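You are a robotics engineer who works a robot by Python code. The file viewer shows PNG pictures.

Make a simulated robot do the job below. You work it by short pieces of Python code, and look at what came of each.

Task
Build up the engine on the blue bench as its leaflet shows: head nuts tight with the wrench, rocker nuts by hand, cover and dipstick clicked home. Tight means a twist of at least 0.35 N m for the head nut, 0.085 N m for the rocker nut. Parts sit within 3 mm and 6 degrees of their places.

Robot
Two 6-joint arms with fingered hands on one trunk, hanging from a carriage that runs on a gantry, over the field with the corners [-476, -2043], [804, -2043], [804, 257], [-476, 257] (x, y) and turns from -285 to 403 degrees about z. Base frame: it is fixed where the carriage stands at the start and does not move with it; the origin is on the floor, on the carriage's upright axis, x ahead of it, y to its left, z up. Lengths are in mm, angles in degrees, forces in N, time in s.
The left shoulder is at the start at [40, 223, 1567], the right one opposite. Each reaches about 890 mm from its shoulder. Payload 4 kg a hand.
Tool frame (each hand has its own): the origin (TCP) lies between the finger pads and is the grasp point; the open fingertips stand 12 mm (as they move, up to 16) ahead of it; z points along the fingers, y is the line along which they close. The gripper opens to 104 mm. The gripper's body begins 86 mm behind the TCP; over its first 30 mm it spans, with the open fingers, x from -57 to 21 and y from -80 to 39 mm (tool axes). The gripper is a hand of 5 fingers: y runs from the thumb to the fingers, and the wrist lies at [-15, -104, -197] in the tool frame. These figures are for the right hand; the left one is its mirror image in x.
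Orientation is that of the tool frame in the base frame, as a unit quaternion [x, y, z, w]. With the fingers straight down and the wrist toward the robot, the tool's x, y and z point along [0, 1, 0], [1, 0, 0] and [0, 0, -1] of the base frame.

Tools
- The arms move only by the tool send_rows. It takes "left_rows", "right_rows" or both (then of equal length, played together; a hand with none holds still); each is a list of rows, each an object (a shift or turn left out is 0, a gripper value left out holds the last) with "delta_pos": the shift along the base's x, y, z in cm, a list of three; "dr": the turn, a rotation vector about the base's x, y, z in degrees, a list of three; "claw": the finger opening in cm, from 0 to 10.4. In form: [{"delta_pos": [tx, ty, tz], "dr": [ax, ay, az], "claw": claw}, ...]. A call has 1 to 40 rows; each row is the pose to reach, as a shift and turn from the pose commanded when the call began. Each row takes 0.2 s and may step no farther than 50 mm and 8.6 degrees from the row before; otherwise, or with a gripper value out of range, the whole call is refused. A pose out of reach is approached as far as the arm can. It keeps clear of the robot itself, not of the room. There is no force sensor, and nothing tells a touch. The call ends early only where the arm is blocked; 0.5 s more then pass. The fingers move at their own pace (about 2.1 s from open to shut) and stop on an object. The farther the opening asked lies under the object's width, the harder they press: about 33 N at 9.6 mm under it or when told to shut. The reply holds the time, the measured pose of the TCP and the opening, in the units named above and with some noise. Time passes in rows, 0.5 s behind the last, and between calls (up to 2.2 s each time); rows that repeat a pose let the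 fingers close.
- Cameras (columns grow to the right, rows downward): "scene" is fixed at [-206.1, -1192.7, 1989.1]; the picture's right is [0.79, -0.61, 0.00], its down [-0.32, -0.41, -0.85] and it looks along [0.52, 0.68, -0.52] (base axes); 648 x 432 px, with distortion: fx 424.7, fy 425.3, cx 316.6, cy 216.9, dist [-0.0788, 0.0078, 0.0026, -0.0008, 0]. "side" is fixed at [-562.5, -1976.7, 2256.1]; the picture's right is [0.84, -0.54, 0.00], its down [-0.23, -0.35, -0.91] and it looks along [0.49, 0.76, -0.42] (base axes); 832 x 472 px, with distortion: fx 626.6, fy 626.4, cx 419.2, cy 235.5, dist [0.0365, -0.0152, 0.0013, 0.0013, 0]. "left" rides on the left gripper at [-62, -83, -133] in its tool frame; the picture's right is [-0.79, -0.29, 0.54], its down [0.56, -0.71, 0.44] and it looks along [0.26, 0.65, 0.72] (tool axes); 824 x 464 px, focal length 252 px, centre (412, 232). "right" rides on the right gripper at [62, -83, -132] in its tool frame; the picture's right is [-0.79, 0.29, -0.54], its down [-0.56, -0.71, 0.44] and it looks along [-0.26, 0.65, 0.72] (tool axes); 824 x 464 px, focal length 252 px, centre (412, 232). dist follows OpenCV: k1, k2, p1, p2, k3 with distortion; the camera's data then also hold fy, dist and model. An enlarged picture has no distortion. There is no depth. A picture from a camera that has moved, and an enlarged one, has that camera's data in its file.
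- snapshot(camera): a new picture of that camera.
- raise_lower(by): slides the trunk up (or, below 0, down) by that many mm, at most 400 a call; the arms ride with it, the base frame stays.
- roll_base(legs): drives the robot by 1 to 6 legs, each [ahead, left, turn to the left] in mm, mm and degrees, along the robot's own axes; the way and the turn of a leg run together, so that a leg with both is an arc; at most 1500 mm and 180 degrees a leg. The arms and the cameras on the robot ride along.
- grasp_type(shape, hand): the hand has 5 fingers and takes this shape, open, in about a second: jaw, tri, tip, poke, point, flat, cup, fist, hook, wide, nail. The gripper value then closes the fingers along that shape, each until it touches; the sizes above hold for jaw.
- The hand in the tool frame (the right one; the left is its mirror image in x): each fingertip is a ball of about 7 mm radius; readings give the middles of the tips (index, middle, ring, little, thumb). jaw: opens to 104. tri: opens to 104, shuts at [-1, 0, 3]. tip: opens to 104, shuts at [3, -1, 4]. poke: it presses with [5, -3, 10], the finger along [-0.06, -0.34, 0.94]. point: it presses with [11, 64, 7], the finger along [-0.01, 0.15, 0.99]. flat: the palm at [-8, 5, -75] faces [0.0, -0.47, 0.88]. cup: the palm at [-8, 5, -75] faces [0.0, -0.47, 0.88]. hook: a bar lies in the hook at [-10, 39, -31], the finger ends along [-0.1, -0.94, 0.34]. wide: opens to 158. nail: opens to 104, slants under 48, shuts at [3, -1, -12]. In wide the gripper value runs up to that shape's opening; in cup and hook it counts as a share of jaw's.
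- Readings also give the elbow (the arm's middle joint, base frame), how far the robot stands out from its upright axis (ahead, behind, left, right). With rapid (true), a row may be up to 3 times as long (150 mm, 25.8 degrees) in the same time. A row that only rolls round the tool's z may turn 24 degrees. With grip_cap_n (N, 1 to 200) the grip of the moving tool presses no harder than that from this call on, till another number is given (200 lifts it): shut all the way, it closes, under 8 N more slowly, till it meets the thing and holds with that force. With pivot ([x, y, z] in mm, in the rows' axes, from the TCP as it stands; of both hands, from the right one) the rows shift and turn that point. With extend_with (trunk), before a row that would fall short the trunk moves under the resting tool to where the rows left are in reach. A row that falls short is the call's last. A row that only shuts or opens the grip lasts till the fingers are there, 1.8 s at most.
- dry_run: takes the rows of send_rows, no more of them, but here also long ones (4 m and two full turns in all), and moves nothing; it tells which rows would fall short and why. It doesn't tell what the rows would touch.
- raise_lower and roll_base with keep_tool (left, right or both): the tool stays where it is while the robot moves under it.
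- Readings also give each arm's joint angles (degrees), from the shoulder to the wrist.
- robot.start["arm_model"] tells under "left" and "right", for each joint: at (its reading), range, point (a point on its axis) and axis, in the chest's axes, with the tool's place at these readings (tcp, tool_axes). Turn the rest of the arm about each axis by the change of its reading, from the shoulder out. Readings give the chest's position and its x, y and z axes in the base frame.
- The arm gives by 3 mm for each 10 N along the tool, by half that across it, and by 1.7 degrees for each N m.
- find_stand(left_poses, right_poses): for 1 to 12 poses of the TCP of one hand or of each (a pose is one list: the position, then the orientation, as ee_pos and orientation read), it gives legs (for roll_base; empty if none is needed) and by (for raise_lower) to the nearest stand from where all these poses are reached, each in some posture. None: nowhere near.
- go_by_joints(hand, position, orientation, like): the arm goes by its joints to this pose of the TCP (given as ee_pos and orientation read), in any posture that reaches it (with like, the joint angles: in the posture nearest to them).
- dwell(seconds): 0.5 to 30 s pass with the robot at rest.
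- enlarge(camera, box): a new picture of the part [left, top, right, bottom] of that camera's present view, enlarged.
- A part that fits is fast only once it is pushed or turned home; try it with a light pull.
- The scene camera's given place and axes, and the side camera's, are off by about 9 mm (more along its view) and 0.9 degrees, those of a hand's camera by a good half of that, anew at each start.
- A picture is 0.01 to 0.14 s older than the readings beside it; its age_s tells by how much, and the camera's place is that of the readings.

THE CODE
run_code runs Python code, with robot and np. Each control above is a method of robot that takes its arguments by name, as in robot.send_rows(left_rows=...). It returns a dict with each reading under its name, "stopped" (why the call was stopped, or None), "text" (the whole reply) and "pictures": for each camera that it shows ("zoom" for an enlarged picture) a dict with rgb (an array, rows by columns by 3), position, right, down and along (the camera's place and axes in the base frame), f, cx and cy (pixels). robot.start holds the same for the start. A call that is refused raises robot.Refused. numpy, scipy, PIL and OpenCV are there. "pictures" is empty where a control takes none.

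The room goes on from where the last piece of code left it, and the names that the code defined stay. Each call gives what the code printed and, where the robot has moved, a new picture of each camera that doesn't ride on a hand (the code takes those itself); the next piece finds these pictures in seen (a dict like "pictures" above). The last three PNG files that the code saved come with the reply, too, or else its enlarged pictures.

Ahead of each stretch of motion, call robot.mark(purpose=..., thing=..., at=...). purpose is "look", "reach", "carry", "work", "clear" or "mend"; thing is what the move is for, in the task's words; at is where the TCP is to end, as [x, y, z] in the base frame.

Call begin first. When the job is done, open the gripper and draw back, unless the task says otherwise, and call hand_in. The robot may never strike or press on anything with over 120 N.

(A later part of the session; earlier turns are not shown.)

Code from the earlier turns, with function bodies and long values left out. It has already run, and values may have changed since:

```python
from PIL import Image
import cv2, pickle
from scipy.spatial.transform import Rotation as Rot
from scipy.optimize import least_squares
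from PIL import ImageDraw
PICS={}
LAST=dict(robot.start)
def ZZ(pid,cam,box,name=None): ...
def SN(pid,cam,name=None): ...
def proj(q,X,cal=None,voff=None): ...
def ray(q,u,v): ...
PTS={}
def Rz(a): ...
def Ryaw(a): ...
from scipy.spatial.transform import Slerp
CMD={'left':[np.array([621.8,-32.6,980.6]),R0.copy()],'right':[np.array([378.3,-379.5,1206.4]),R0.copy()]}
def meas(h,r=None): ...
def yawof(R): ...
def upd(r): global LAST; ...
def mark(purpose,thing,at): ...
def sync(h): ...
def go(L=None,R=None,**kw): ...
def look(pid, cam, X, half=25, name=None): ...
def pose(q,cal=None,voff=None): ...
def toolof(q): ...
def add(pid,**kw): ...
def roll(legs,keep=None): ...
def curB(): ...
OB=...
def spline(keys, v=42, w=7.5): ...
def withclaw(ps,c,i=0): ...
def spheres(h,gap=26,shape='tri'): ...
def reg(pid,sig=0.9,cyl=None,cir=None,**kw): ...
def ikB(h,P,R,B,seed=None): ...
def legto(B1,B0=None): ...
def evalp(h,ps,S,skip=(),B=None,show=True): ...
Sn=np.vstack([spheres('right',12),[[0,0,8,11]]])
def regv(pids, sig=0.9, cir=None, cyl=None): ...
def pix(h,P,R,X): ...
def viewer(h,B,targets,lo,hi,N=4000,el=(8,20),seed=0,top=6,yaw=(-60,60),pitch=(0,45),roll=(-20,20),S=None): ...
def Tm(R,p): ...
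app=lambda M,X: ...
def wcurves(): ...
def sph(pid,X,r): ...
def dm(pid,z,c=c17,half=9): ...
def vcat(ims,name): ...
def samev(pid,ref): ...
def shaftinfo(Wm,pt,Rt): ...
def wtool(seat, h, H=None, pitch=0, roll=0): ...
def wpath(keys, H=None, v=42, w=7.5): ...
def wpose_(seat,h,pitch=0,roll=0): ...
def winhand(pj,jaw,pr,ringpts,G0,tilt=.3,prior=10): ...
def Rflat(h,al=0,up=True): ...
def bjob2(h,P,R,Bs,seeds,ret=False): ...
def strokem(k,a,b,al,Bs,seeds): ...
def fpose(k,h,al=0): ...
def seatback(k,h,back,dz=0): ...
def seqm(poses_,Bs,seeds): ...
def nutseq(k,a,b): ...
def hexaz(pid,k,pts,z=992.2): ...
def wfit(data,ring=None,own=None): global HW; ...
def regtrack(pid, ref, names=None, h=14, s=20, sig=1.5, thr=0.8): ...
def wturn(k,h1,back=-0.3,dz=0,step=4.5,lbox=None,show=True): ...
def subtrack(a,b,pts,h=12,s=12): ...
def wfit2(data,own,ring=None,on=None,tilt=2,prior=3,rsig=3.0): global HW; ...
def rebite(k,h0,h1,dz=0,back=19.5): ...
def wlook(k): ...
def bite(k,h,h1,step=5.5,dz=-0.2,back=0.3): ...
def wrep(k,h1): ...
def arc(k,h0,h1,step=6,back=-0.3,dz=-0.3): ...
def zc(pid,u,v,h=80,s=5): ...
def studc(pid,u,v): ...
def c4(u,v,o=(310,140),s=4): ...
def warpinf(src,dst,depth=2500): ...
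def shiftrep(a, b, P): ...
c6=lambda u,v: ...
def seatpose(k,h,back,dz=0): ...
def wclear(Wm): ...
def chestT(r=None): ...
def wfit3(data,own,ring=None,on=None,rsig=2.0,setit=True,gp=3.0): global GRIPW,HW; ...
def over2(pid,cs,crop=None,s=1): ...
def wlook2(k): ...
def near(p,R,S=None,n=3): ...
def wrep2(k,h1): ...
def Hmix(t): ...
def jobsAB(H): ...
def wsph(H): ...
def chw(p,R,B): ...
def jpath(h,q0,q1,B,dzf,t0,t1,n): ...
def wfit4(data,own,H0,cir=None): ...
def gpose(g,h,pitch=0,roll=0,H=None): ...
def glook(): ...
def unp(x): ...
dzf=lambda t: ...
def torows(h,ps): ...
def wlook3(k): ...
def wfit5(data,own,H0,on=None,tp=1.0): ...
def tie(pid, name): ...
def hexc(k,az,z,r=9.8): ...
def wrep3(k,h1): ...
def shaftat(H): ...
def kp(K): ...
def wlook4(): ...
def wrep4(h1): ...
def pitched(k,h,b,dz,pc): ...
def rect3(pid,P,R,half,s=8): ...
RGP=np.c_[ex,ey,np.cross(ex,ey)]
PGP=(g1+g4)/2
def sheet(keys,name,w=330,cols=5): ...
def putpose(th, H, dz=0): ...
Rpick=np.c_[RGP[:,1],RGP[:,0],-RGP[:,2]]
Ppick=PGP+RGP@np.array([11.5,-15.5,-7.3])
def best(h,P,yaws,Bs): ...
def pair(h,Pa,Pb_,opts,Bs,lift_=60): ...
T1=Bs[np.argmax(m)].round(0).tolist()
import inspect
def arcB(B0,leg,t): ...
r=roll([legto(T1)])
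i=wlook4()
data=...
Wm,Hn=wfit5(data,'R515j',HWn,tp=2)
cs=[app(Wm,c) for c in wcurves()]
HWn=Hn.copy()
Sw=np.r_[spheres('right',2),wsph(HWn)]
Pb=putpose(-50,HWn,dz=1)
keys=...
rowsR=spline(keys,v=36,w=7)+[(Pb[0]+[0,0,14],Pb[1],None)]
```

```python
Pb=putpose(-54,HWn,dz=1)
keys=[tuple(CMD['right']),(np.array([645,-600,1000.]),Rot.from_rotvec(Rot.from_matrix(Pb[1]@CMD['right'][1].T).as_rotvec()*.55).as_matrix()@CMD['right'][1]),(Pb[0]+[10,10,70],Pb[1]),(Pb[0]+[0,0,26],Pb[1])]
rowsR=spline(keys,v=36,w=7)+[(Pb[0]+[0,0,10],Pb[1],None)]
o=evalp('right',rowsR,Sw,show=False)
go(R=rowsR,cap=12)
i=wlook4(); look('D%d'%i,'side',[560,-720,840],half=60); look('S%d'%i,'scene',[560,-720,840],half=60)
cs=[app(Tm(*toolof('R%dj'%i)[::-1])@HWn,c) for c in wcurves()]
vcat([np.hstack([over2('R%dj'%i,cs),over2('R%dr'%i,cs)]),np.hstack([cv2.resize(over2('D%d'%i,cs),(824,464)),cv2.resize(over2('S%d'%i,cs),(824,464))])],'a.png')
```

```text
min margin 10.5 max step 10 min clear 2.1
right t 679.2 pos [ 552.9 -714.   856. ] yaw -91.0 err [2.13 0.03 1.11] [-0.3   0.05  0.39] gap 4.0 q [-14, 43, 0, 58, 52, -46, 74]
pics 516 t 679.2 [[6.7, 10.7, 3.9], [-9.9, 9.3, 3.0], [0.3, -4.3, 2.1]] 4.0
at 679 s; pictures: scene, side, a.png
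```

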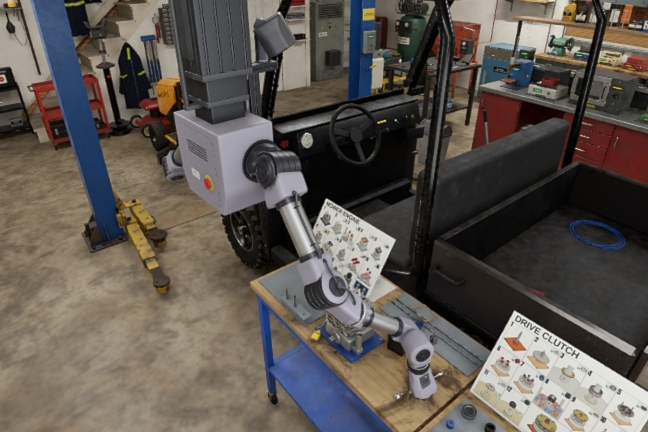

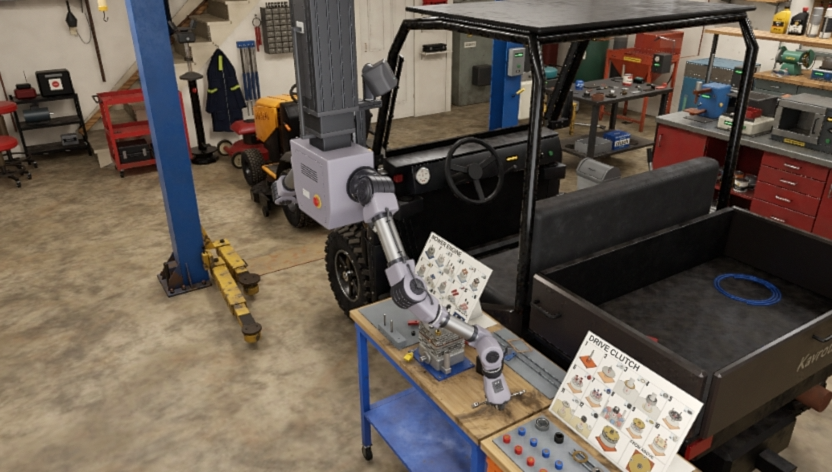

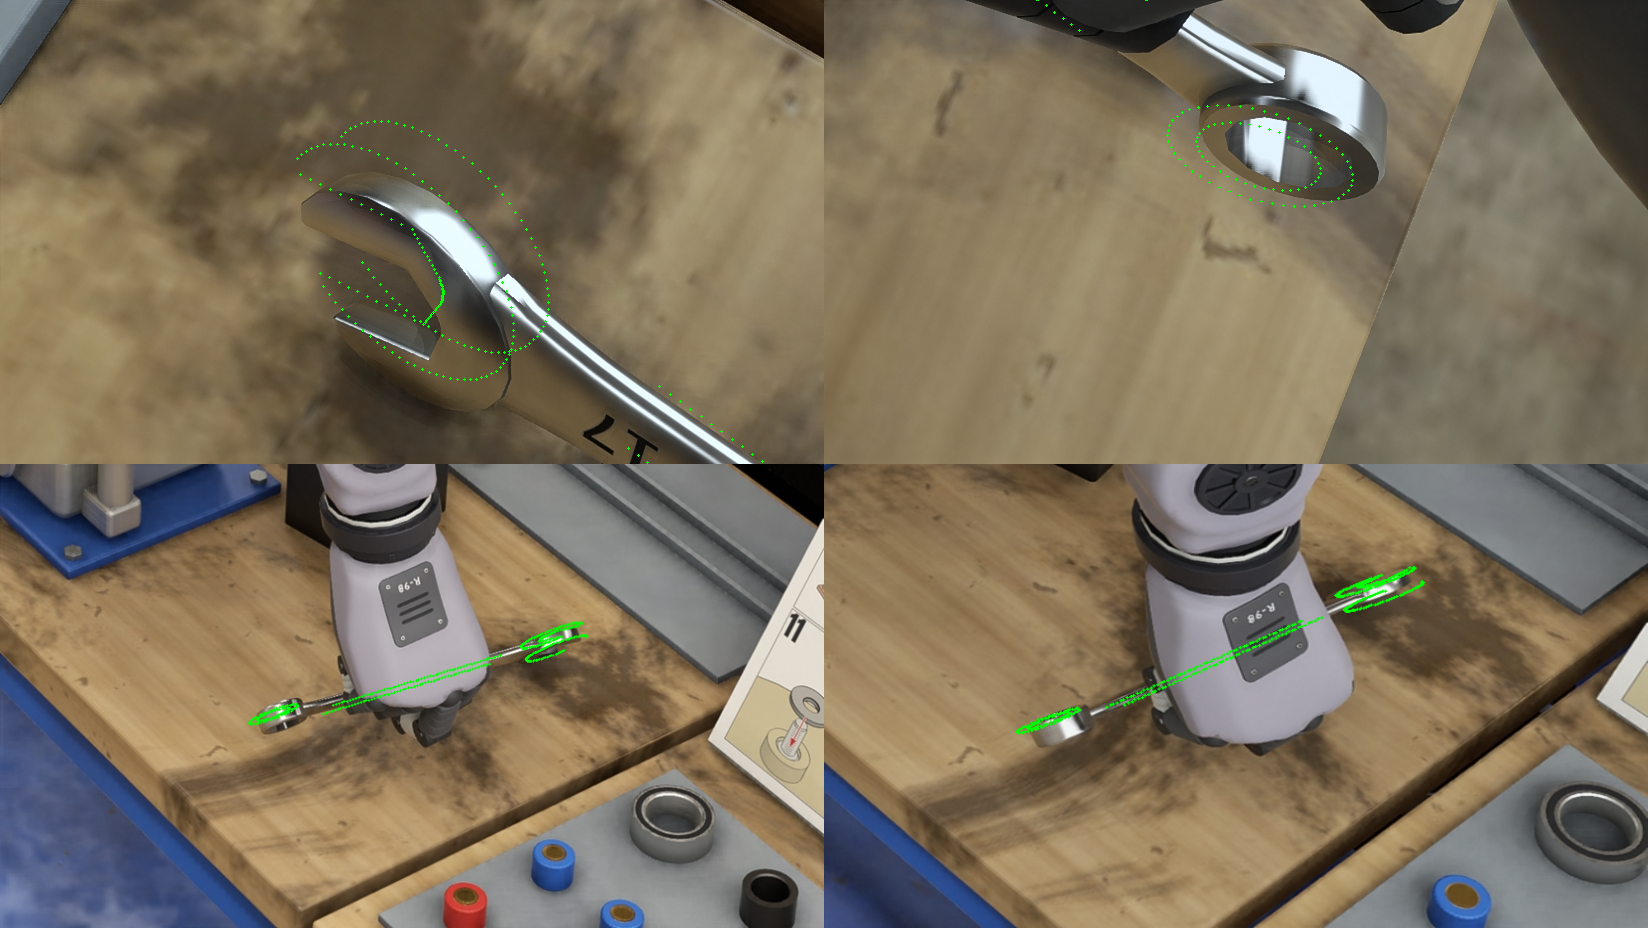

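```python
pB,RB=Pb[0]+[0,0,-1.0],Pb[1]; zt=RB[:,2]
go(R=[(pB+[0,0,4],RB,None),(pB,RB,None)],cap=12,quiet=True)
mark('clear','wrench',pB-45*zt+[0,0,25])
rows=[(pB,RB,16),(pB-3*zt+[0,0,0.5],RB,20),(pB-9*zt+[0,0,0],RB,24),(pB-16*zt+[0,-1,-1],RB,28),(pB-26*zt+[0,-2,0],RB,30),(pB-38*zt+[0,0,8],RB,34),(pB-45*zt+[4,8,28],RB,38)]
go(R=rows)
SN('R517','right','b.png'); look('D517','side',[560,-720,840],half=60); look('S517','scene',[560,-720,840],half=60)
K0=wpose_([653.5,-738.3,824],170.5); cs=[app(K0,c) for c in wcurves()]
Image.fromarray(np.hstack([cv2.resize(over2('D517',cs),(824,464)),cv2.resize(over2('S517',cs),(690,464))])).save('a.png')
```

```text
right t 682.8 pos [ 549.  -728.4  908.6] yaw -91.1 err [ 2.25  1.08 -0.85] [-0.29  0.08  0.28] gap 36.1 q [-26, 53, 0, 71, 58, -46, 84]
at 683 s; pictures: scene, side, b.png, a.png
```

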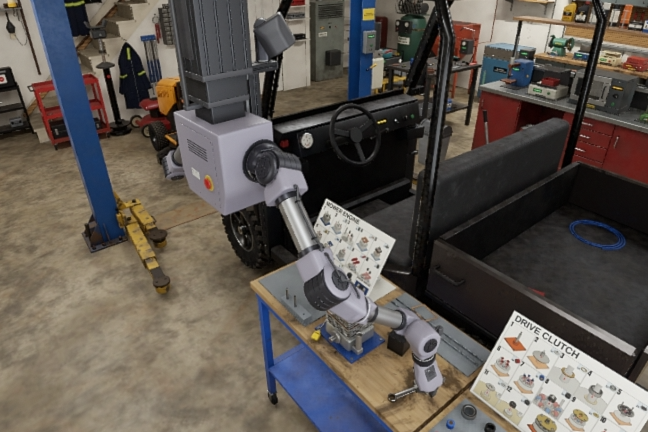

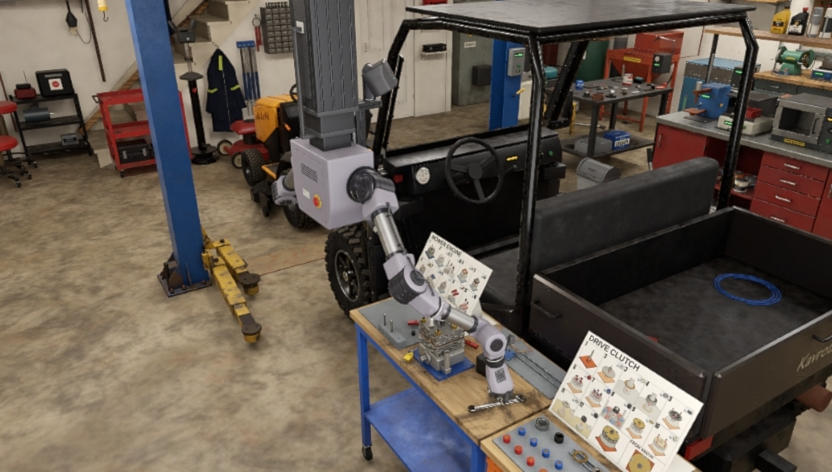

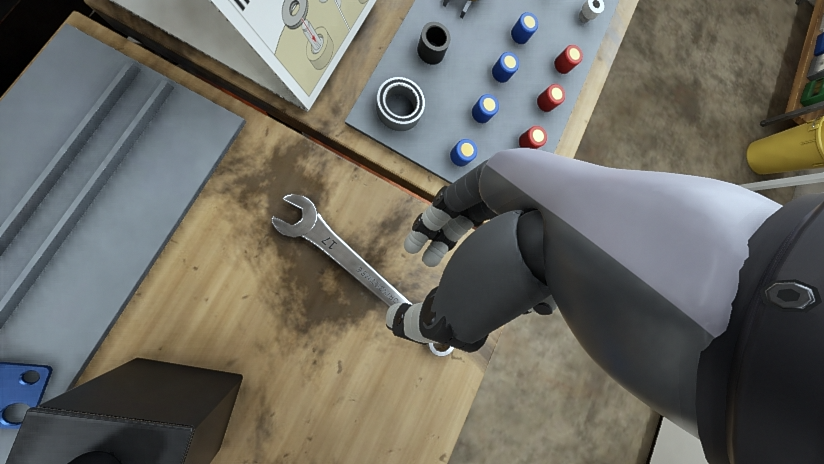

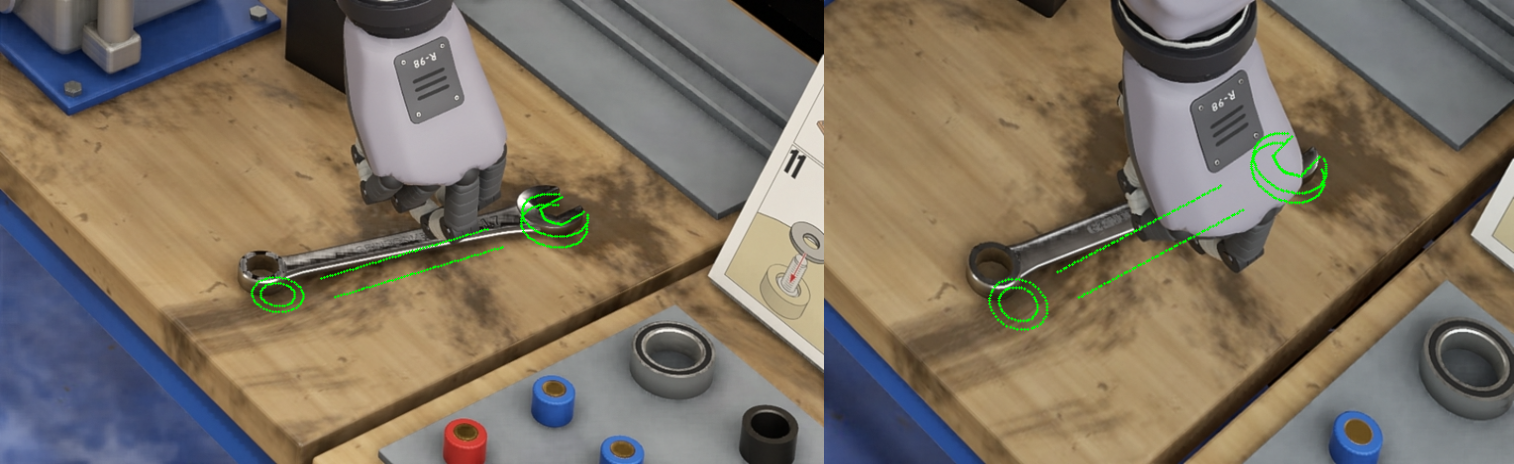

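```python
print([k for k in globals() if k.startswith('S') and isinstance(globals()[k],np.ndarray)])
St=spheres('right',46,'tip')
print(near(Ppick,Rpick,St,4))
print(PGP,RGP)
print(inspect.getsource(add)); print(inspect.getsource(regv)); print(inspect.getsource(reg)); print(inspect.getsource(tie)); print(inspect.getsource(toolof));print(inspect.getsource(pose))
print({k:np.round(v,1).tolist() for k,v in PTS.items() if v[0]>680})
```

```text
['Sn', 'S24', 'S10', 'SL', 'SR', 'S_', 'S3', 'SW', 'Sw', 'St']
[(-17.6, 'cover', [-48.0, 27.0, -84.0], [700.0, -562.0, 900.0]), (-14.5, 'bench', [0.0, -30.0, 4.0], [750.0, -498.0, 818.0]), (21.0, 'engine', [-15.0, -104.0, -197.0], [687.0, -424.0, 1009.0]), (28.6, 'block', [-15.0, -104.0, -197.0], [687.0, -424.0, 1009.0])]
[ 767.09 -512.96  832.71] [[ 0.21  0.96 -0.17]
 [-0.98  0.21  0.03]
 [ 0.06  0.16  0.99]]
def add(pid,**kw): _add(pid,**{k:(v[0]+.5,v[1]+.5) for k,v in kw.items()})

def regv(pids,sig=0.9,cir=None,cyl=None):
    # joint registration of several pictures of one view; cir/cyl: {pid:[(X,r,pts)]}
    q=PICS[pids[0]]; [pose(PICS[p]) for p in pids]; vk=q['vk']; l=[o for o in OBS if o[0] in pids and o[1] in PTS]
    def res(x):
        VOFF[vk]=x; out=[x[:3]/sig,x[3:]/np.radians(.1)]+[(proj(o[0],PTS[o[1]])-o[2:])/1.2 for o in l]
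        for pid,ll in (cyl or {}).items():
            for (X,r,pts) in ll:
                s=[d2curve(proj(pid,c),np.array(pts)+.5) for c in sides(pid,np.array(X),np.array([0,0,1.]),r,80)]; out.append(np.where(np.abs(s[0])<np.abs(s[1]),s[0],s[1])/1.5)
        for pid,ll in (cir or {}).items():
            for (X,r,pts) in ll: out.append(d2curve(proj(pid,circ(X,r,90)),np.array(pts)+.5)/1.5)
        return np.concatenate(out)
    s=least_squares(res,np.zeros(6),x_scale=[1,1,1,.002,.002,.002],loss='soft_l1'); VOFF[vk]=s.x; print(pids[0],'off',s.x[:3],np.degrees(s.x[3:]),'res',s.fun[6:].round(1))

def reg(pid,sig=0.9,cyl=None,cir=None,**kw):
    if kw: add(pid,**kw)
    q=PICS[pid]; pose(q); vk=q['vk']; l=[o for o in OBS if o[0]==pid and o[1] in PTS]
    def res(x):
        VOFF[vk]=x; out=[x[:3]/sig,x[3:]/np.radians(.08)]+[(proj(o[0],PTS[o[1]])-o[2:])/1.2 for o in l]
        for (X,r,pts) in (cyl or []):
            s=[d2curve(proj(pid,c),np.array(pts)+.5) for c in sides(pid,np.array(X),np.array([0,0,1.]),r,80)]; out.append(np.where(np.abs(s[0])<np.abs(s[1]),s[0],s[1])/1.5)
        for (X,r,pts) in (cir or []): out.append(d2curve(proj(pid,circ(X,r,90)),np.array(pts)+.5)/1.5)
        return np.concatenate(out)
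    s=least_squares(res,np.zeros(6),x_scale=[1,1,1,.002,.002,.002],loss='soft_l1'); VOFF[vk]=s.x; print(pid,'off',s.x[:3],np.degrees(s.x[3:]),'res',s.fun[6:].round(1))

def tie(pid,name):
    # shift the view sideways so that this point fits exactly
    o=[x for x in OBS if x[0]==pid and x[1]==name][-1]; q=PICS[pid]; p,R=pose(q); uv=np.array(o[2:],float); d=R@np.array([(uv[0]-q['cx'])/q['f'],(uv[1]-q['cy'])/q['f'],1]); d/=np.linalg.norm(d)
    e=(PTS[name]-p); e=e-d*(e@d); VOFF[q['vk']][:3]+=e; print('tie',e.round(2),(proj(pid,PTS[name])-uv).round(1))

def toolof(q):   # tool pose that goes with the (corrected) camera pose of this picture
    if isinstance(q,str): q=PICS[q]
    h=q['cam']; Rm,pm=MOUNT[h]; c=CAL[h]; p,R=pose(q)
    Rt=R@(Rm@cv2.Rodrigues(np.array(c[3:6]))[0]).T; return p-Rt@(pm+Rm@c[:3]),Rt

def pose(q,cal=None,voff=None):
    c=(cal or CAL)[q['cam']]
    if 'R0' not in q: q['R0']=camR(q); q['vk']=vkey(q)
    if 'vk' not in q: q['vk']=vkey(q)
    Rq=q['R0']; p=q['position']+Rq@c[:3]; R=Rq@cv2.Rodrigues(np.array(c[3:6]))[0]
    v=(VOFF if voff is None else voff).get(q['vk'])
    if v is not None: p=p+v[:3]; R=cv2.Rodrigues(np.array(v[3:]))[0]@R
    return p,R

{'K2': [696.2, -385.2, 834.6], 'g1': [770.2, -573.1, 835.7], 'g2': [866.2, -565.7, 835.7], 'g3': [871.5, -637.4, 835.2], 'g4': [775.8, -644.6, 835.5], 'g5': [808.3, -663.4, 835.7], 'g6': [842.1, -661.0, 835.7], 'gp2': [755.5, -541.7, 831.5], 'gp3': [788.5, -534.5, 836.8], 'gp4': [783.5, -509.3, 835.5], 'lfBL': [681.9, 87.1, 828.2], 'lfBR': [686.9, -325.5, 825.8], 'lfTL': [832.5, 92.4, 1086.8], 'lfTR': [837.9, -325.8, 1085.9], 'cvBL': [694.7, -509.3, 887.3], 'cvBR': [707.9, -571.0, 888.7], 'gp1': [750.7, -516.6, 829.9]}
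at 683 s; pictures: none, as the robot has not moved
```

```python
ks=[k for k in PICS if k[:3] in('L59','L62','L64','R44','L60','L61','L63','L65','R45','R43') and len(k)<=4 and not k[3:].isdigit()]; print(ks)
def sheet2(ks,name,cols=2,w=824):
    ims=[cv2.resize(PICS[k]['rgb'],(w,int(w*464/824))) for k in ks]
    while len(ims)%cols: ims.append(ims[0]*0)
    Image.fromarray(np.vstack([np.hstack(ims[i:i+cols]) for i in range(0,len(ims),cols)])).save(name)
sheet2(['L59','L62','L64','R44'],'a.png')
for k in ['L59','L62','L64','R44']: print(k,[ (a,PICS[k][a]) for a in PICS[k] if a in('t','gap','tips')], list(PICS[k].keys()))
print(Sn.round(0).tolist())
```

```text
['L59', 'R43', 'L60', 'L61', 'R44', 'L62', 'R45', 'L63', 'L64', 'L65']
L59 [] ['position', 'right', 'down', 'along', 'f', 'cx', 'cy', 'age_s', 'rgb', 'cam', 'tp', 'tq', 'R0', 'vk']
L62 [] ['position', 'right', 'down', 'along', 'f', 'cx', 'cy', 'age_s', 'rgb', 'cam', 'tp', 'tq', 'R0', 'vk']
L64 [] ['position', 'right', 'down', 'along', 'f', 'cx', 'cy', 'age_s', 'rgb', 'cam', 'tp', 'tq', 'R0', 'vk']
R44 [] ['position', 'right', 'down', 'along', 'f', 'cx', 'cy', 'age_s', 'rgb', 'cam', 'tp', 'tq', 'R0', 'vk']
[[0.0, -13.0, 4.0, 8.0], [0.0, -25.0, -15.0, 9.0], [0.0, -28.0, -26.0, 10.0], [0.0, -32.0, -38.0, 10.0], [0.0, -36.0, -49.0, 11.0], [0.0, -32.0, -62.0, 15.0], [0.0, -29.0, -76.0, 19.0], [-15.0, -10.0, -108.0, 32.0], [-15.0, -55.0, -137.0, 38.0], [-15.0, -104.0, -197.0, 58.0], [62.0, -83.0, -133.0, 22.0], [-45.0, 20.0, -90.0, 14.0], [-15.0, 26.0, -86.0, 14.0], [-45.0, -25.0, -108.0, 18.0], [8.0, 14.0, 4.0, 8.0], [9.0, 26.0, -8.0, 8.0], [10.0, 31.0, -21.0, 8.0], [10.0, 36.0, -34.0, 8.0], [11.0, 35.0, -45.0, 9.0], [11.0, 33.0, -57.0, 10.0], [11.0, 31.0, -68.0, 11.0], [11.0, 29.0, -80.0, 12.0], [-9.0, 14.0, 4.0, 8.0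], [-10.0, 26.0, -8.0, 8.0], [-11.0, 31.0, -21.0, 8.0], [-12.0, 36.0, -34.0, 8.0], [-12.0, 35.0, -45.0, 9.0], [-12.0, 33.0, -57.0, 10.0], [-12.0, 31.0, -68.0, 11.0], [-13.0, 29.0, -80.0, 12.0], [-27.0, -8.0, -60.0, 8.0], [-27.0, -6.0, -48.0, 8.0], [-27.0, -4.0, -37.0, 8.0], [-28.0, 10.0, -36.0, 8.0], [-29.0, 24.0, -35.0, 8.0], [-29.0, 25.0, -46.0, 9.0], [-29.0, 26.0, -57.0, 10.0], [-29.0, 26.0, -69.0, 10.0], [-30.0, 27.0, -80.0, 11.0], [-44.0, -8.0, -68.0, 8.0], [-44.0, -6.0, -56.0, 8.0], [-44.0, -4.0, -45.0, 8.0], [-46.0, 8.0, -44.0, 8.0], [-47.0, 20.0, -43.0, 8.0], [-48.0, 23.0, -56.0, 9.0], [-48.0, 25.0, -70.0, 10.0], [-48.0, 27.0, -84.0, 11.0], [0.0, 0.0, 8.0, 11.0]]
at 683 s; pictures: a.png
```

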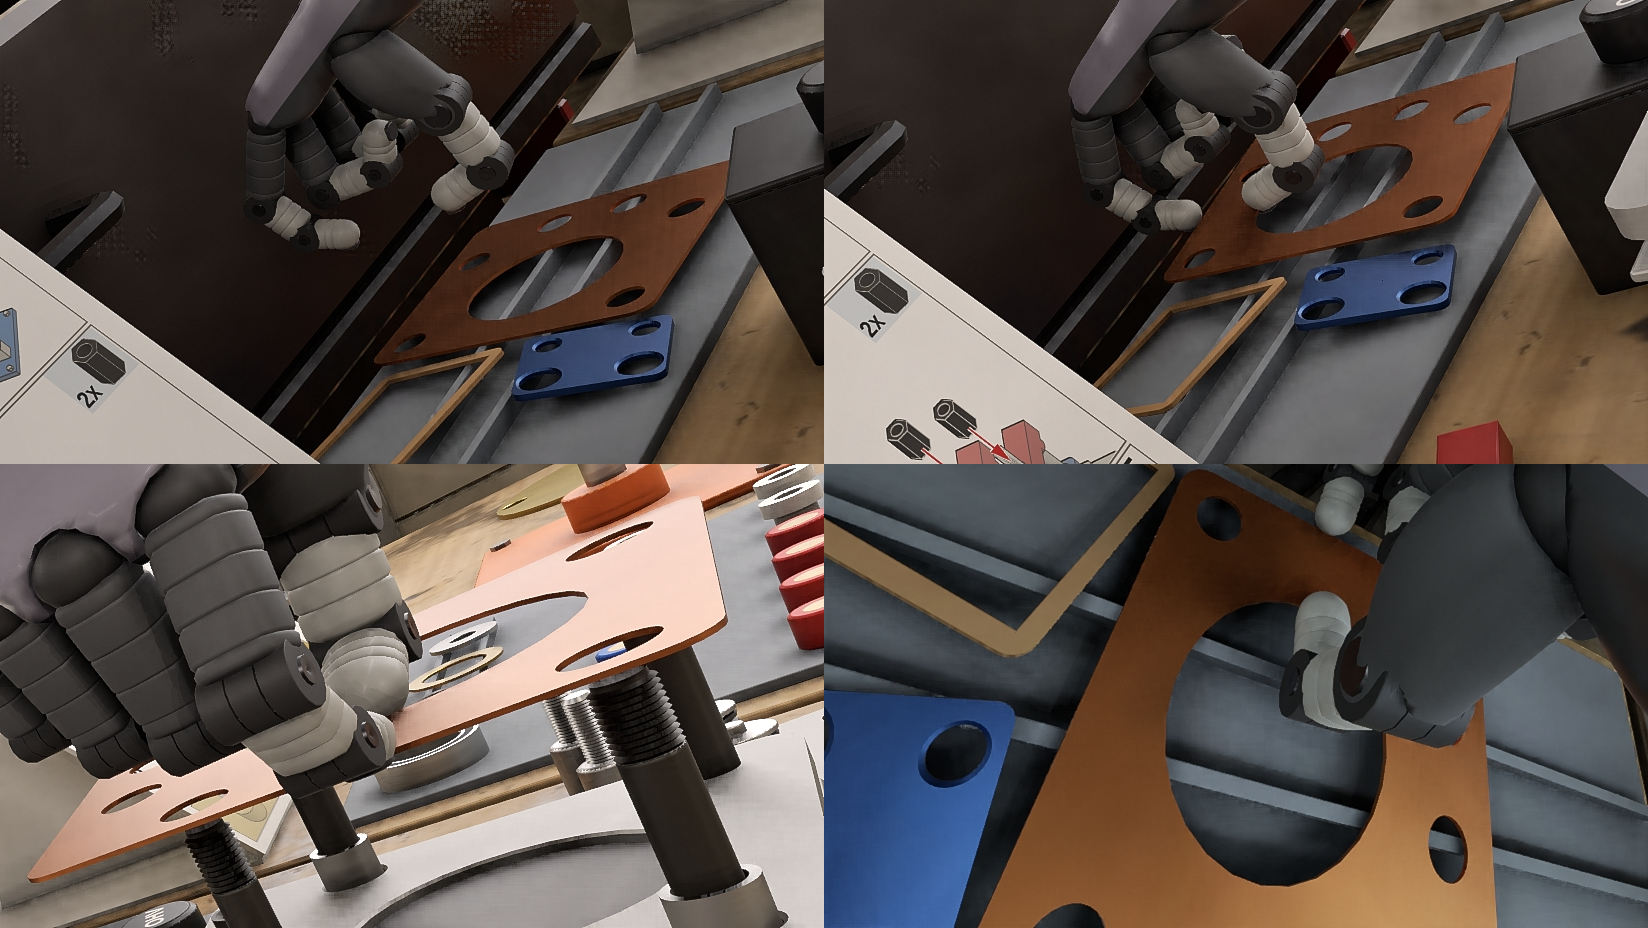

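```python
def nailsph(h,gap):
    g=gap/2.
    def lim(pts):
        o=[]
        for a,b in zip(pts[:-1],pts[1:]):
            a=np.array(a,float);b=np.array(b,float); n=max(1,int(np.linalg.norm((a-b)[:3])/7)); o+=[a+(b-a)*i/n for i in range(n)]
        return o+[np.array(pts[-1],float)]
    S=lim([[0.6,-7-g,-12,7],[0,-23-g*.9,-30,9],[0,-32-g*.5,-58,11],[0,-28-g*.2,-80,18]])
    S+=[[-15,-10,-108,32],[-15,-55,-137,38],[-15,-104,-197,58],[62,-83,-133,22],[-45,20,-90,13],[-15,26,-86,14],[-45,-25,-108,18]]
    S+=lim([[7,7+g,-12,7],[8,26+g*.9,-16,8],[10,37+g*.6,-37,8.5],[11,29,-80,11]])
    curl=lambda x,dz:lim([[x,-6,-64+dz,7],[x,-3.6,-40+dz,7.5],[x*1.03,24.5+dz*.5,-35.6+dz,8.5],[x*1.08,27,-80+dz*.5,10]])
    S+=curl(-10,1)+curl(-26.7,0)+curl(-42.6,-7)
    S=np.array(S,float); S[:,0]*=(1 if h=='right' else -1); return S
def oversph(pid,p,R,S,s=1,crop=None):
    q=PICS[pid]; I=Image.fromarray(q['rgb']); o=np.zeros(2)
    if crop is not None: I=I.crop(crop); o=np.array(crop[:2])
    I=I.resize((int(I.width*s),int(I.height*s)),Image.BICUBIC); d=ImageDraw.Draw(I); pc,Rc_=pose(q)
    for c in S:
        X=p+R@c[:3]; u=(proj(q,X)-o)*s; r=c[3]*q['f']/((X-pc)@Rc_[:,2])*s
        if c[3]<20: d.ellipse([u[0]-r,u[1]-r,u[0]+r,u[1]+r],outline=(0,255,0))
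    return np.array(I)
for k in ['R43','R44','R45']: print(k,toolof(k)[0].round(1),yawof(toolof(k)[1]))
Sx=nailsph('right',30)
ims=[oversph('L59',*toolof('R43'),Sx,2,(200,0,612,260)),oversph('L62',*toolof('R44'),Sx,2,(200,0,612,260)),oversph('L64',*toolof('R45'),nailsph('right',18),1),oversph('L63',*toolof('R45'),nailsph('right',18),1)]
Image.fromarray(np.vstack([np.hstack(ims[:2]),np.hstack(ims[2:])])).save('a.png')
```

```text
R43 [ 866.1 -615.4  869. ] -0.2745402542122602
R44 [ 861.5 -609.   826.9] -7.856415373542829
R45 [ 859.8 -607.7  836.8] -7.783134954197908
at 683 s; pictures: a.png
```

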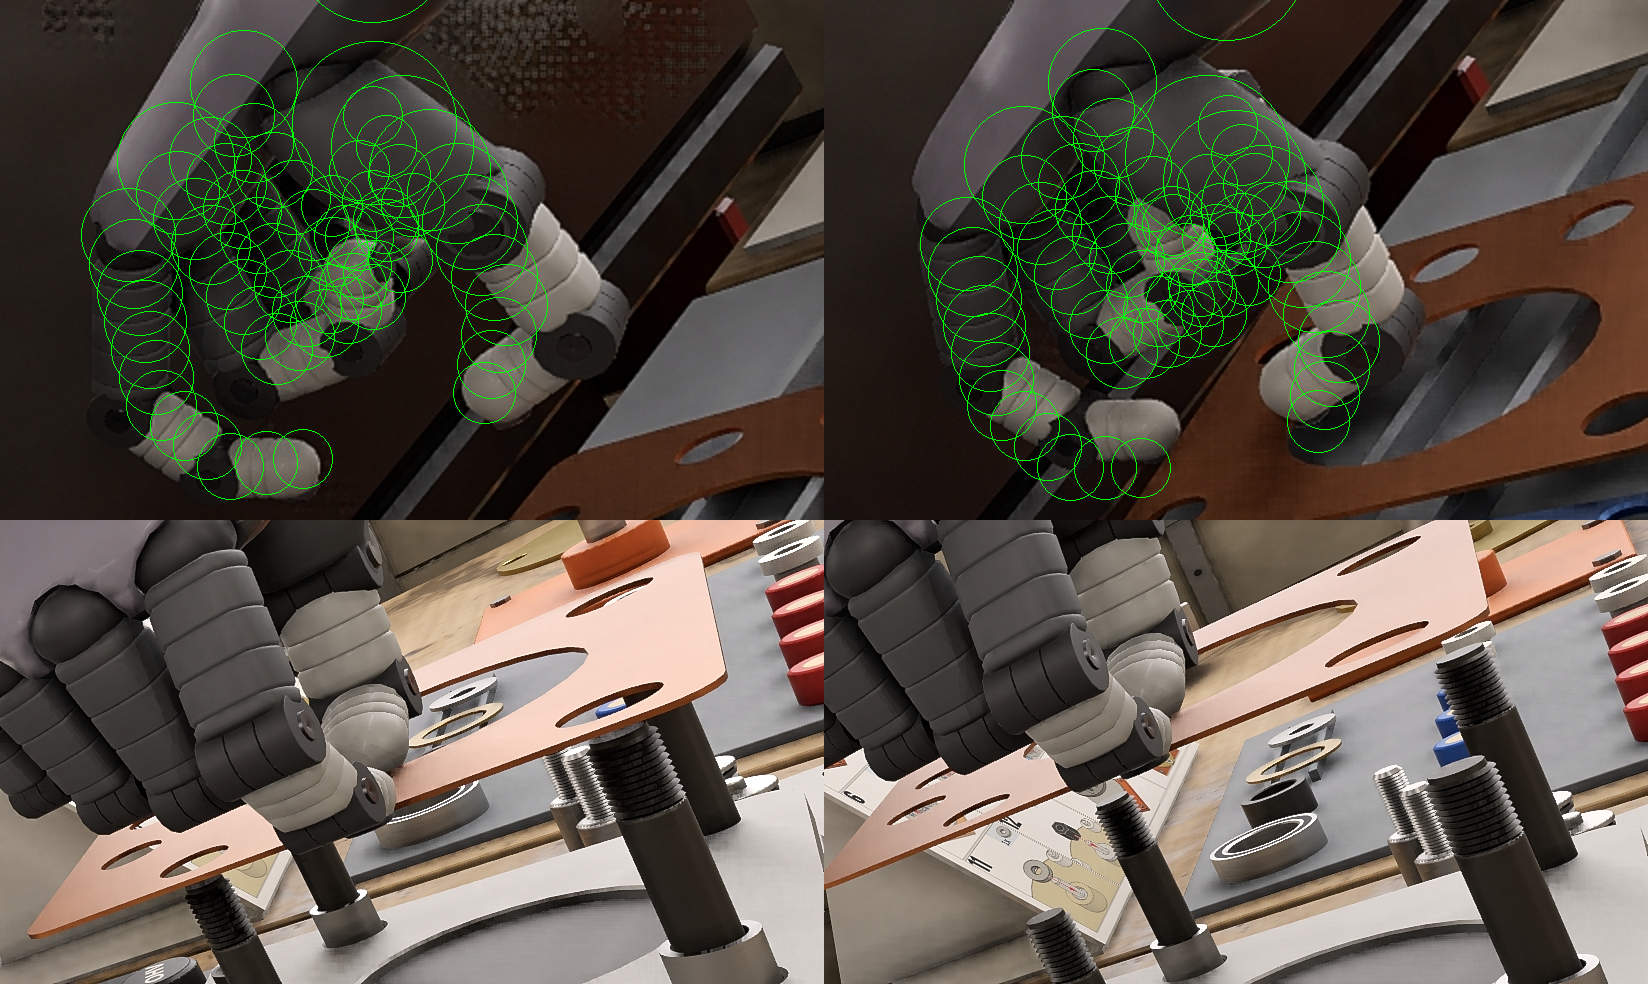

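```python
p43,R43=toolof('R43')
def onx(pid,u,v,p,R,x):
    o,d=ray(pid,u,v); o=R.T@(o-p); d=R.T@d; return (o+d*(x-o[0])/d[0]).round(1)
for n,(u,v,x) in dict(thIP=(575,345,9),thMCP=(500,208,10),thtip=(485,392,0.6),ixDIP=(213,470,16),ixPIP=(112,418,18),ixtip=(292,466,7),mPIP=(238,392,-3),mDIP=(362,345,-3),mtip=(348,262,-10)).items(): print(n,onx('L59',u/2+200,v/2,p43,R43,x))
from scipy import ndimage as ndi
def rrect(x0,x1,y0,y1,r,n=8,step=2.5):
    P=[];N=[]
    cs=[(x1-r,y1-r,0),(x0+r,y1-r,90),(x0+r,y0+r,180),(x1-r,y0+r,270)]
    for i,(cx,cy,a0) in enumerate(cs):
        for a in np.radians(np.linspace(a0,a0+90,n)): P.append([cx+r*np.cos(a),cy+r*np.sin(a)]); N.append([np.cos(a),np.sin(a)])
        nx,ny,_=cs[(i+1)%4]; a=np.radians(a0+90); m=int(np.hypot(nx-cx,ny-cy)/step)
        for t in np.linspace(0,1,m+2)[1:-1]: P.append([cx+(nx-cx)*t+r*np.cos(a),cy+(ny-cy)*t+r*np.sin(a)]); N.append([np.cos(a),np.sin(a)])
    return np.array(P),np.array(N)
def hole(cx,cy,r,n=24):
    a=np.linspace(0,2*np.pi,n,endpoint=False); u=np.c_[np.cos(a),np.sin(a)]; return np.array([cx,cy])+r*u,-u
def gpmodel(x0=-10,x1=33,hy=26,rc=5,rb=7.5,rs=4.5,xs=25.7,ys=17,yb=17):
    L=[rrect(x0,x1,-hy,hy,rc),hole(0,yb,rb),hole(0,-yb,rb),hole(xs,ys,rs,16),hole(xs,-ys,rs,16)]
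    return np.concatenate([l[0] for l in L]),np.concatenate([l[1] for l in L])
def silh(pid,M,mod,t,t0=0):
    P,N=mod; c=app(np.linalg.inv(M),pose(PICS[pid])[0]); vis=((c[:2]-P)*N).sum(1)>0
    return app(M,np.c_[P,np.where(vis==(c[2]>0),-t,-t0)])
def sdt(m): return ndi.distance_transform_edt(~m)-ndi.distance_transform_edt(m)+np.where(m,.5,-.5)
def bluemask(pid,k=0.30):
    a=cv2.GaussianBlur(PICS[pid]['rgb'].astype(np.float32),(0,0),.8); return (a[...,2]-a[...,0])/(a[...,2]+a[...,0]+25)>k
def silfit(masks,M0,mod,t,sp=3,sr=5,t0=0,extra=None,thr=(12,5,2.5),show=True):
    D={k:sdt(m) for k,m in masks.items()}
    def T(x): return Tm(cv2.Rodrigues(x[3:6])[0]@M0[:3,:3],M0[:3,3]+x[:3])
    def dist(x):
        o=[]
        for k in D:
            uv=proj(k,silh(k,T(x),mod,t,t0))-.5; h,w=D[k].shape; d=ndi.map_coordinates(D[k],[uv[:,1],uv[:,0]],order=1,mode='nearest')
            o.append(np.where((uv[:,0]>2)&(uv[:,0]<w-3)&(uv[:,1]>2)&(uv[:,1]<h-3),d,99))
        return np.concatenate(o)
    x=np.zeros(6)
    for th in thr:
        ok=np.abs(dist(x))<th*2
        s=least_squares(lambda x:np.r_[x[:3]/sp,x[3:]/np.radians(sr),np.clip(dist(x)[ok],-60,60)/(th/2),(extra(T(x)) if extra else [])],x,x_scale=[1,1,1,.02,.02,.02],loss='cauchy',diff_step=None); x=s.x
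    d=dist(x); ok=np.abs(d)<2.5
    if show: print('fit shift',x[:3].round(1),np.degrees(x[3:]).round(1),'inliers %d/%d rms %.2f'%(ok.sum(),len(d),np.sqrt(np.mean(d[ok]**2))))
    return T(x)
GPM=gpmodel(); MGP=Tm(RGP,PGP)
m=bluemask('R515g'); M1=silfit({'R515g':m},MGP,GPM,2.0,extra=lambda M:[(M[2,3]-832.7)/.05])
print(M1.round(2))
Image.fromarray(np.hstack([over2('R515g',[silh('R515g',M1,GPM,2)],(320,240,520,440),4),cv2.resize((m[240:440,320:520,None]*np.ones(3)*255).astype(np.uint8),(800,800))])).save('a.png')
```

```text
thIP [  9.  -50.7 -19.4]
thMCP [ 10.  -51.9 -54.6]
thtip [  0.6 -22.2 -12.2]
ixDIP [ 16.   38.4 -19.4]
ixPIP [ 18.   53.9 -40.7]
ixtip [  7.   25.6 -11.1]
mPIP [ -3.   35.  -29.8]
mDIP [ -3.    0.5 -31. ]
mtip [-10.   -2.5 -49. ]
fit shift [-0.7  0.5 -0. ] [-3.5 -1.8 -0.8] inliers 170/170 rms 0.66
[[   0.19    0.96   -0.2   766.36]
 [  -0.97    0.21    0.09 -512.5 ]
 [   0.13    0.18    0.98  832.7 ]
 [   0.      0.      0.      1.  ]]
at 683 s; pictures: a.png
```

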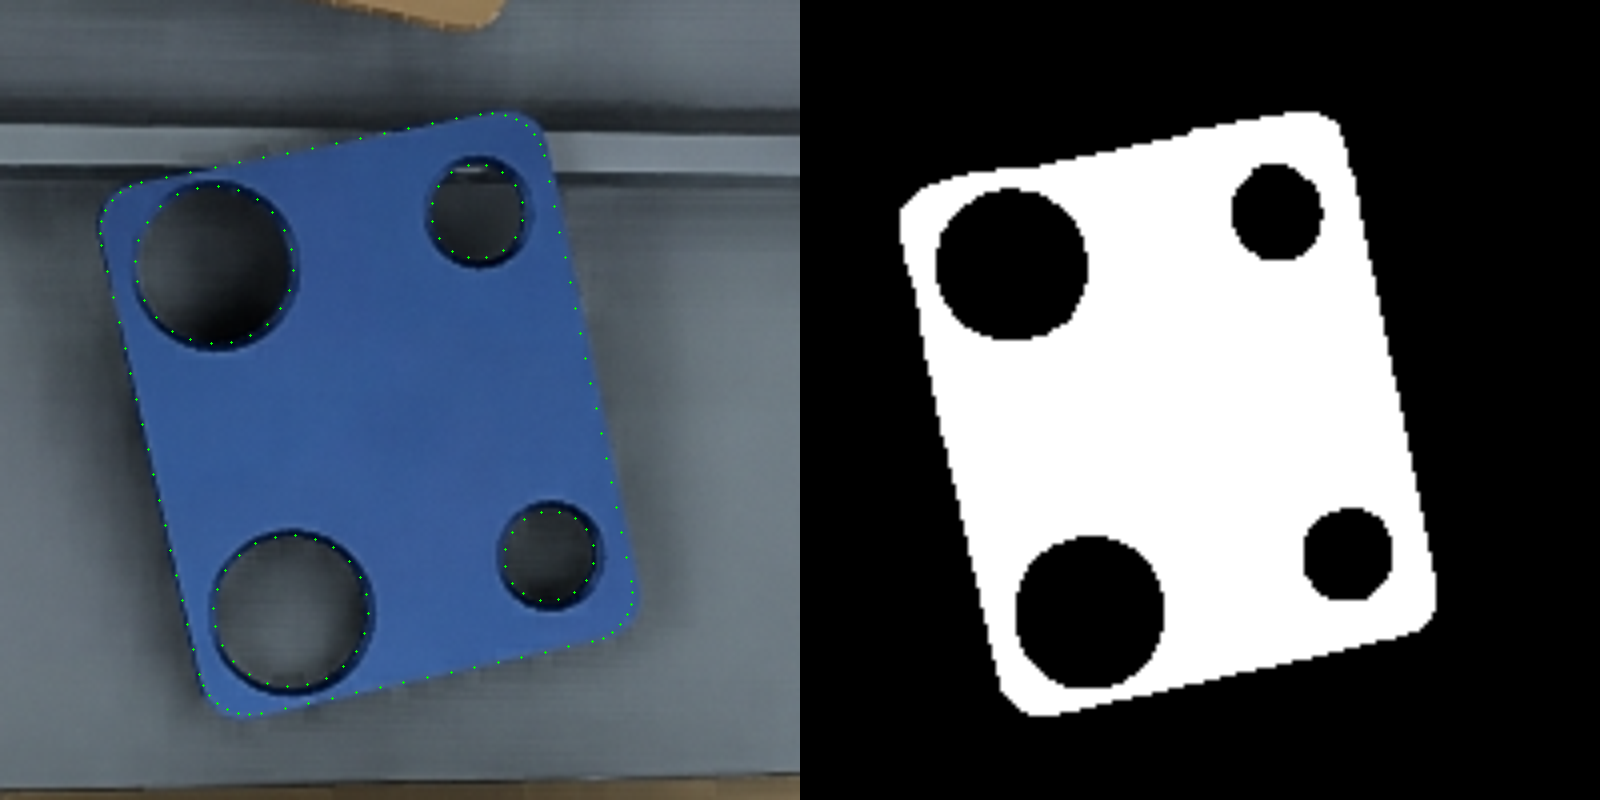

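```python
def nailsph(h,gap):
    g=gap/2.
    def lim(pts):
        o=[]
        for a,b in zip(pts[:-1],pts[1:]):
            a=np.array(a,float);b=np.array(b,float); n=max(1,int(np.linalg.norm((a-b)[:3])/7)); o+=[a+(b-a)*i/n for i in range(n)]
        return o+[np.array(pts[-1],float)]
    S=lim([[0.6,-6-g,-12,7],[0,-34-g*.95,-19.4,9.5],[0,-43-g*.55,-54.6,11],[0,-28-g*.2,-80,18]])
    S+=[[-15,-10,-108,32],[-15,-55,-137,38],[-15,-104,-197,58],[62,-83,-133,22],[-45,20,-90,13],[-15,26,-86,14],[-45,-25,-108,18]]
    S+=lim([[7,8.5+g,-11.5,7],[8,22.5+g*.95,-19.4,8],[10,44+g*.6,-40.7,8.5],[11,29,-80,11]])
    S+=lim([[-10,-2.5,-49,7],[-10,0.5,-31,8],[-10,35,-30,8.5],[-11,28,-80,10]])
    curl=lambda x,dz:lim([[x,-5,-62+dz,7],[x,-3.6,-40+dz,7.5],[x*1.03,27+dz*.5,-34+dz,8.5],[x*1.08,27,-80+dz*.5,10]])
    S+=curl(-26.7,0)+curl(-42.6,-7)
    S=np.array(S,float); S[:,0]*=(1 if h=='right' else -1); return S
OB['cover']=('b',(661.2,-548.4,854),(41.3,32,33.6),12.3); OB['knob']=('c',(660.7,-548.5,880),(660.7,-548.5,896),13.5)
MGP=Tm(RGP,PGP)
def gppick(yp,tilt=1.0,yaw=4,dz=0):
    # tool pose: pinch across the 43 mm width; yp = thumb's place along the edge
    Rm=np.c_[RGP[:,1],RGP[:,0],-RGP[:,2]]; Rv=Ryaw(yawof(Rm)); R=Slerp([0,1],Rot.from_matrix([Rv,Rm]))(tilt).as_matrix()@Rz(yaw)
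    mid=app(MGP,np.array([11.5,yp+3.2-np.tan(np.radians(yaw))*21.5*1,-2.0]))
    return mid-R@np.array([3.8,1.0,-5.0+dz]),R
for yp,tl in((0,1),(0,.5),(0,0),(-14,0)):
    p,R=gppick(yp,tl); Sx=nailsph('right',48)
    print(yp,tl,p.round(1),round(yawof(R),1),[app(np.linalg.inv(MGP),p+R@np.array(t)).round(1).tolist() for t in([0.6,-21,-2.7],[7,23,-2.7])],[(p+R@np.array(t))[2].round(1) for t in([0.6,-21,-2.7],[7,23,-2.7])],near(p,R,Sx,2),ikB('right',p,R,curB()))
```

```text
0 1 [ 768.4 -523.6  826.1] -82.1 [[-10.7, 0.0, -4.3], [33.7, 3.4, -4.3]] [np.float64(827.8), np.float64(831.0)] [(1.6, 'cover', [-45.0, 26.0, -69.0], [716.0, -554.0, 888.0]), (4.6, 'bench', [1.0, -30.0, -12.0], [763.0, -493.0, 837.0])] (np.float64(18.8), array([ 16.,   7.,   0.,  34., -47., -46., 119.]))
0 0.5 [ 768.  -523.5  826.4] -82.0 [[-10.7, -0.1, -3.5], [33.6, 3.1, -5.1]] [np.float64(828.6), np.float64(830.2)] [(5.7, 'bench', [1.0, -30.0, -12.0], [763.0, -494.0, 838.0]), (7.0, 'cover', [-45.0, 26.0, -69.0], [721.0, -555.0, 892.0])] (np.float64(16.1), array([ 19.,   7.,   0.,  31., -43., -49., 113.]))
0 0 [ 767.5 -523.4  826.7] -82.1 [[-10.8, -0.1, -2.7], [33.5, 2.8, -5.8]] [np.float64(829.4), np.float64(829.4)] [(6.2, 'bench', [7.0, 32.0, -12.0], [779.0, -555.0, 838.0]), (11.9, 'cover', [-45.0, 25.0, -62.0], [726.0, -555.0, 889.0])] (np.float64(11.3), array([ 23.,   7.,   0.,  26., -40., -51., 108.]))
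-14 0 [ 754.  -526.4  824.5] -82.1 [[-10.8, -14.1, -2.7], [33.5, -11.2, -5.8]] [np.float64(827.2), np.float64(827.2)] [(-1.9, 'cover', [-45.0, 25.0, -62.0], [713.0, -558.0, 887.0]), (4.0, 'bench', [7.0, 32.0, -12.0], [765.0, -558.0, 836.0])] (np.float64(16.3), array([ 19.,   8.,   0.,  31., -39., -52., 107.]))
at 683 s; pictures: none, as the robot has not moved
```

```python
def gppick(yp,lean=0.15,yaw=2,dz=0,M=None):
    M=MGP if M is None else M
    y=M[:3,0]; x=np.cross(y,[0,0,-1.]); x/=np.linalg.norm(x); x=x*(1-lean)+M[:3,1]*lean; x/=np.linalg.norm(x); R=np.c_[x,y,np.cross(x,y)]@Rz(yaw)
    mid=app(M,np.array([11.5,yp+3.2-np.tan(np.radians(yaw))*21.5,-2.0]))
    return mid-R@np.array([3.8,1.0,-5.6+dz]),R
pk,Rk=gppick(4); Sx=nailsph('right',48)
print(pk.round(1),Rk.round(2),[app(np.linalg.inv(MGP),pk+Rk@np.array(t)).round(1).tolist() for t in([0.6,-21,-2.7],[7,23,-2.7])],near(pk,Rk,Sx,3),ikB('right',pk,Rk,curB()))
sync('right'); p0,R0_=CMD['right']
sl=Slerp([0,1],Rot.from_matrix([R0_,Rk]))
keys=[(p0,R0_),(np.array([660,-672,935.]),sl(.5).as_matrix()),(np.array([760,-570,915.]),sl(.95).as_matrix()),(pk+[1,0,24],Rk)]
rowsR=withclaw(spline(keys,v=36,w=7),48)
o=evalp('right',rowsR,nailsph('right',80))
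```

```text
[ 772.3 -522.8  826.7] [[ 0.98  0.17  0.04]
 [ 0.17 -0.98 -0.05]
 [ 0.03  0.06 -1.  ]] [[-10.6, 3.6, -4.5], [33.6, 8.5, -5.2]] [(4.9, 'bench', [1.0, -30.0, -12.0], [767.0, -493.0, 837.0]), (16.1, 'cover', [-45.0, 25.0, -62.0], [730.0, -552.0, 889.0]), (44.1, 'knob', [-45.0, 20.0, -90.0], [728.0, -545.0, 917.0])] (np.float64(10.0), array([ 22.,   7.,   0.,  25., -47., -49., 113.]))
[ 581. -716.  920.] -90 m 14 step 13 (np.float64(76.9), 'bench') [-23.  51.   0.  76.  45. -51.  91.]
[ 612. -701.  929.] -88 m 17 step 11 (np.float64(89.8), 'bench') [-19.  47.   0.  79.  33. -57.  94.]
[ 642. -684.  934.] -87 m 20 step 12 (np.float64(82.4), 'cover') [-13.  41.   0.  80.  22. -63.  94.]
[ 672. -664.  935.] -86 m 25 step 11 (np.float64(65.2), 'knob') [ -7.  35.   0.  79.  10. -67.  93.]
[ 699. -641.  933.] -84 m 29 step 10 (np.float64(54.4), 'knob') [ -2.  29.   0.  76.   1. -69.  91.]
[ 725. -617.  928.] -83 m 33 step 10 (np.float64(51.2), 'cover') [  3.  23.   0.  72.  -9. -69.  90.]
[ 748. -590.  922.] -82 m 31 step 10 (np.float64(53.9), 'cover') [  7.  17.   0.  66. -19. -68.  91.]
[ 764. -561.  909.] -81 m 27 step 10 (np.float64(57.2), 'cover') [ 10.  12.   0.  60. -29. -66.  93.]
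[ 771. -540.  882.] -80 m 24 step 9 (np.float64(32.7), 'cover') [ 14.   9.   0.  51. -35. -61.  98.]
[ 773. -523.  851.] -80 m 22 step 12 (np.float64(19.7), 'cover') [ 17.   7.   0.  38. -42. -55. 106.]
min margin 14.3 max step 13 min clear 19.7
at 683 s; pictures: none, as the robot has not moved
```

```python
mark('reach','guide plate',pk)
upd(robot.grasp_type(shape='nail',hand='right'))
go(R=rowsR,cap=6); print(LAST['right_fingertips'])
ZZ('R518','right',[320,215,470,335]); SN('R518f','right'); look('D518','side',pk+[0,0,25],half=50); look('S518','scene',pk+[0,0,25],half=50)
M1=silfit({'R518':bluemask('R518')},MGP,GPM,2.0,sr=2)
print(M1.round(2))
vcat([np.hstack([over2('R518',[silh('R518',M1,GPM,2)]),PICS['R518f']['rgb']]),np.hstack([cv2.resize(oversph('D518',*meas('right'),nailsph('right',48)),(824,464)),cv2.resize(PICS['S518']['rgb'],(824,464))])],'a.png')
```

```text
right t 686.2 pos [ 774.6 -523.   849.4] yaw -80.4 err [ 1.31 -0.16 -1.31] [ 0.18 -0.15 -0.26] gap 47.5 q [18, 7, 0, 38, -41, -55, 106]
[[8.5, 30.2, -12.4], [-10.0, -3.9, -46.8], [-26.5, -6.5, -57.1], [-41.8, -8.6, -61.2], [1.0, -32.4, -12.4]]
fit shift [-0.7 -2.6 -4.2] [-1.8 -2.2 -0.1] inliers 95/170 rms 0.96
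[[   0.2     0.96   -0.21  766.35]
 [  -0.97    0.22    0.06 -515.54]
 [   0.1     0.19    0.98  828.51]
 [   0.      0.      0.      1.  ]]
at 686 s; pictures: scene, side, a.png
```

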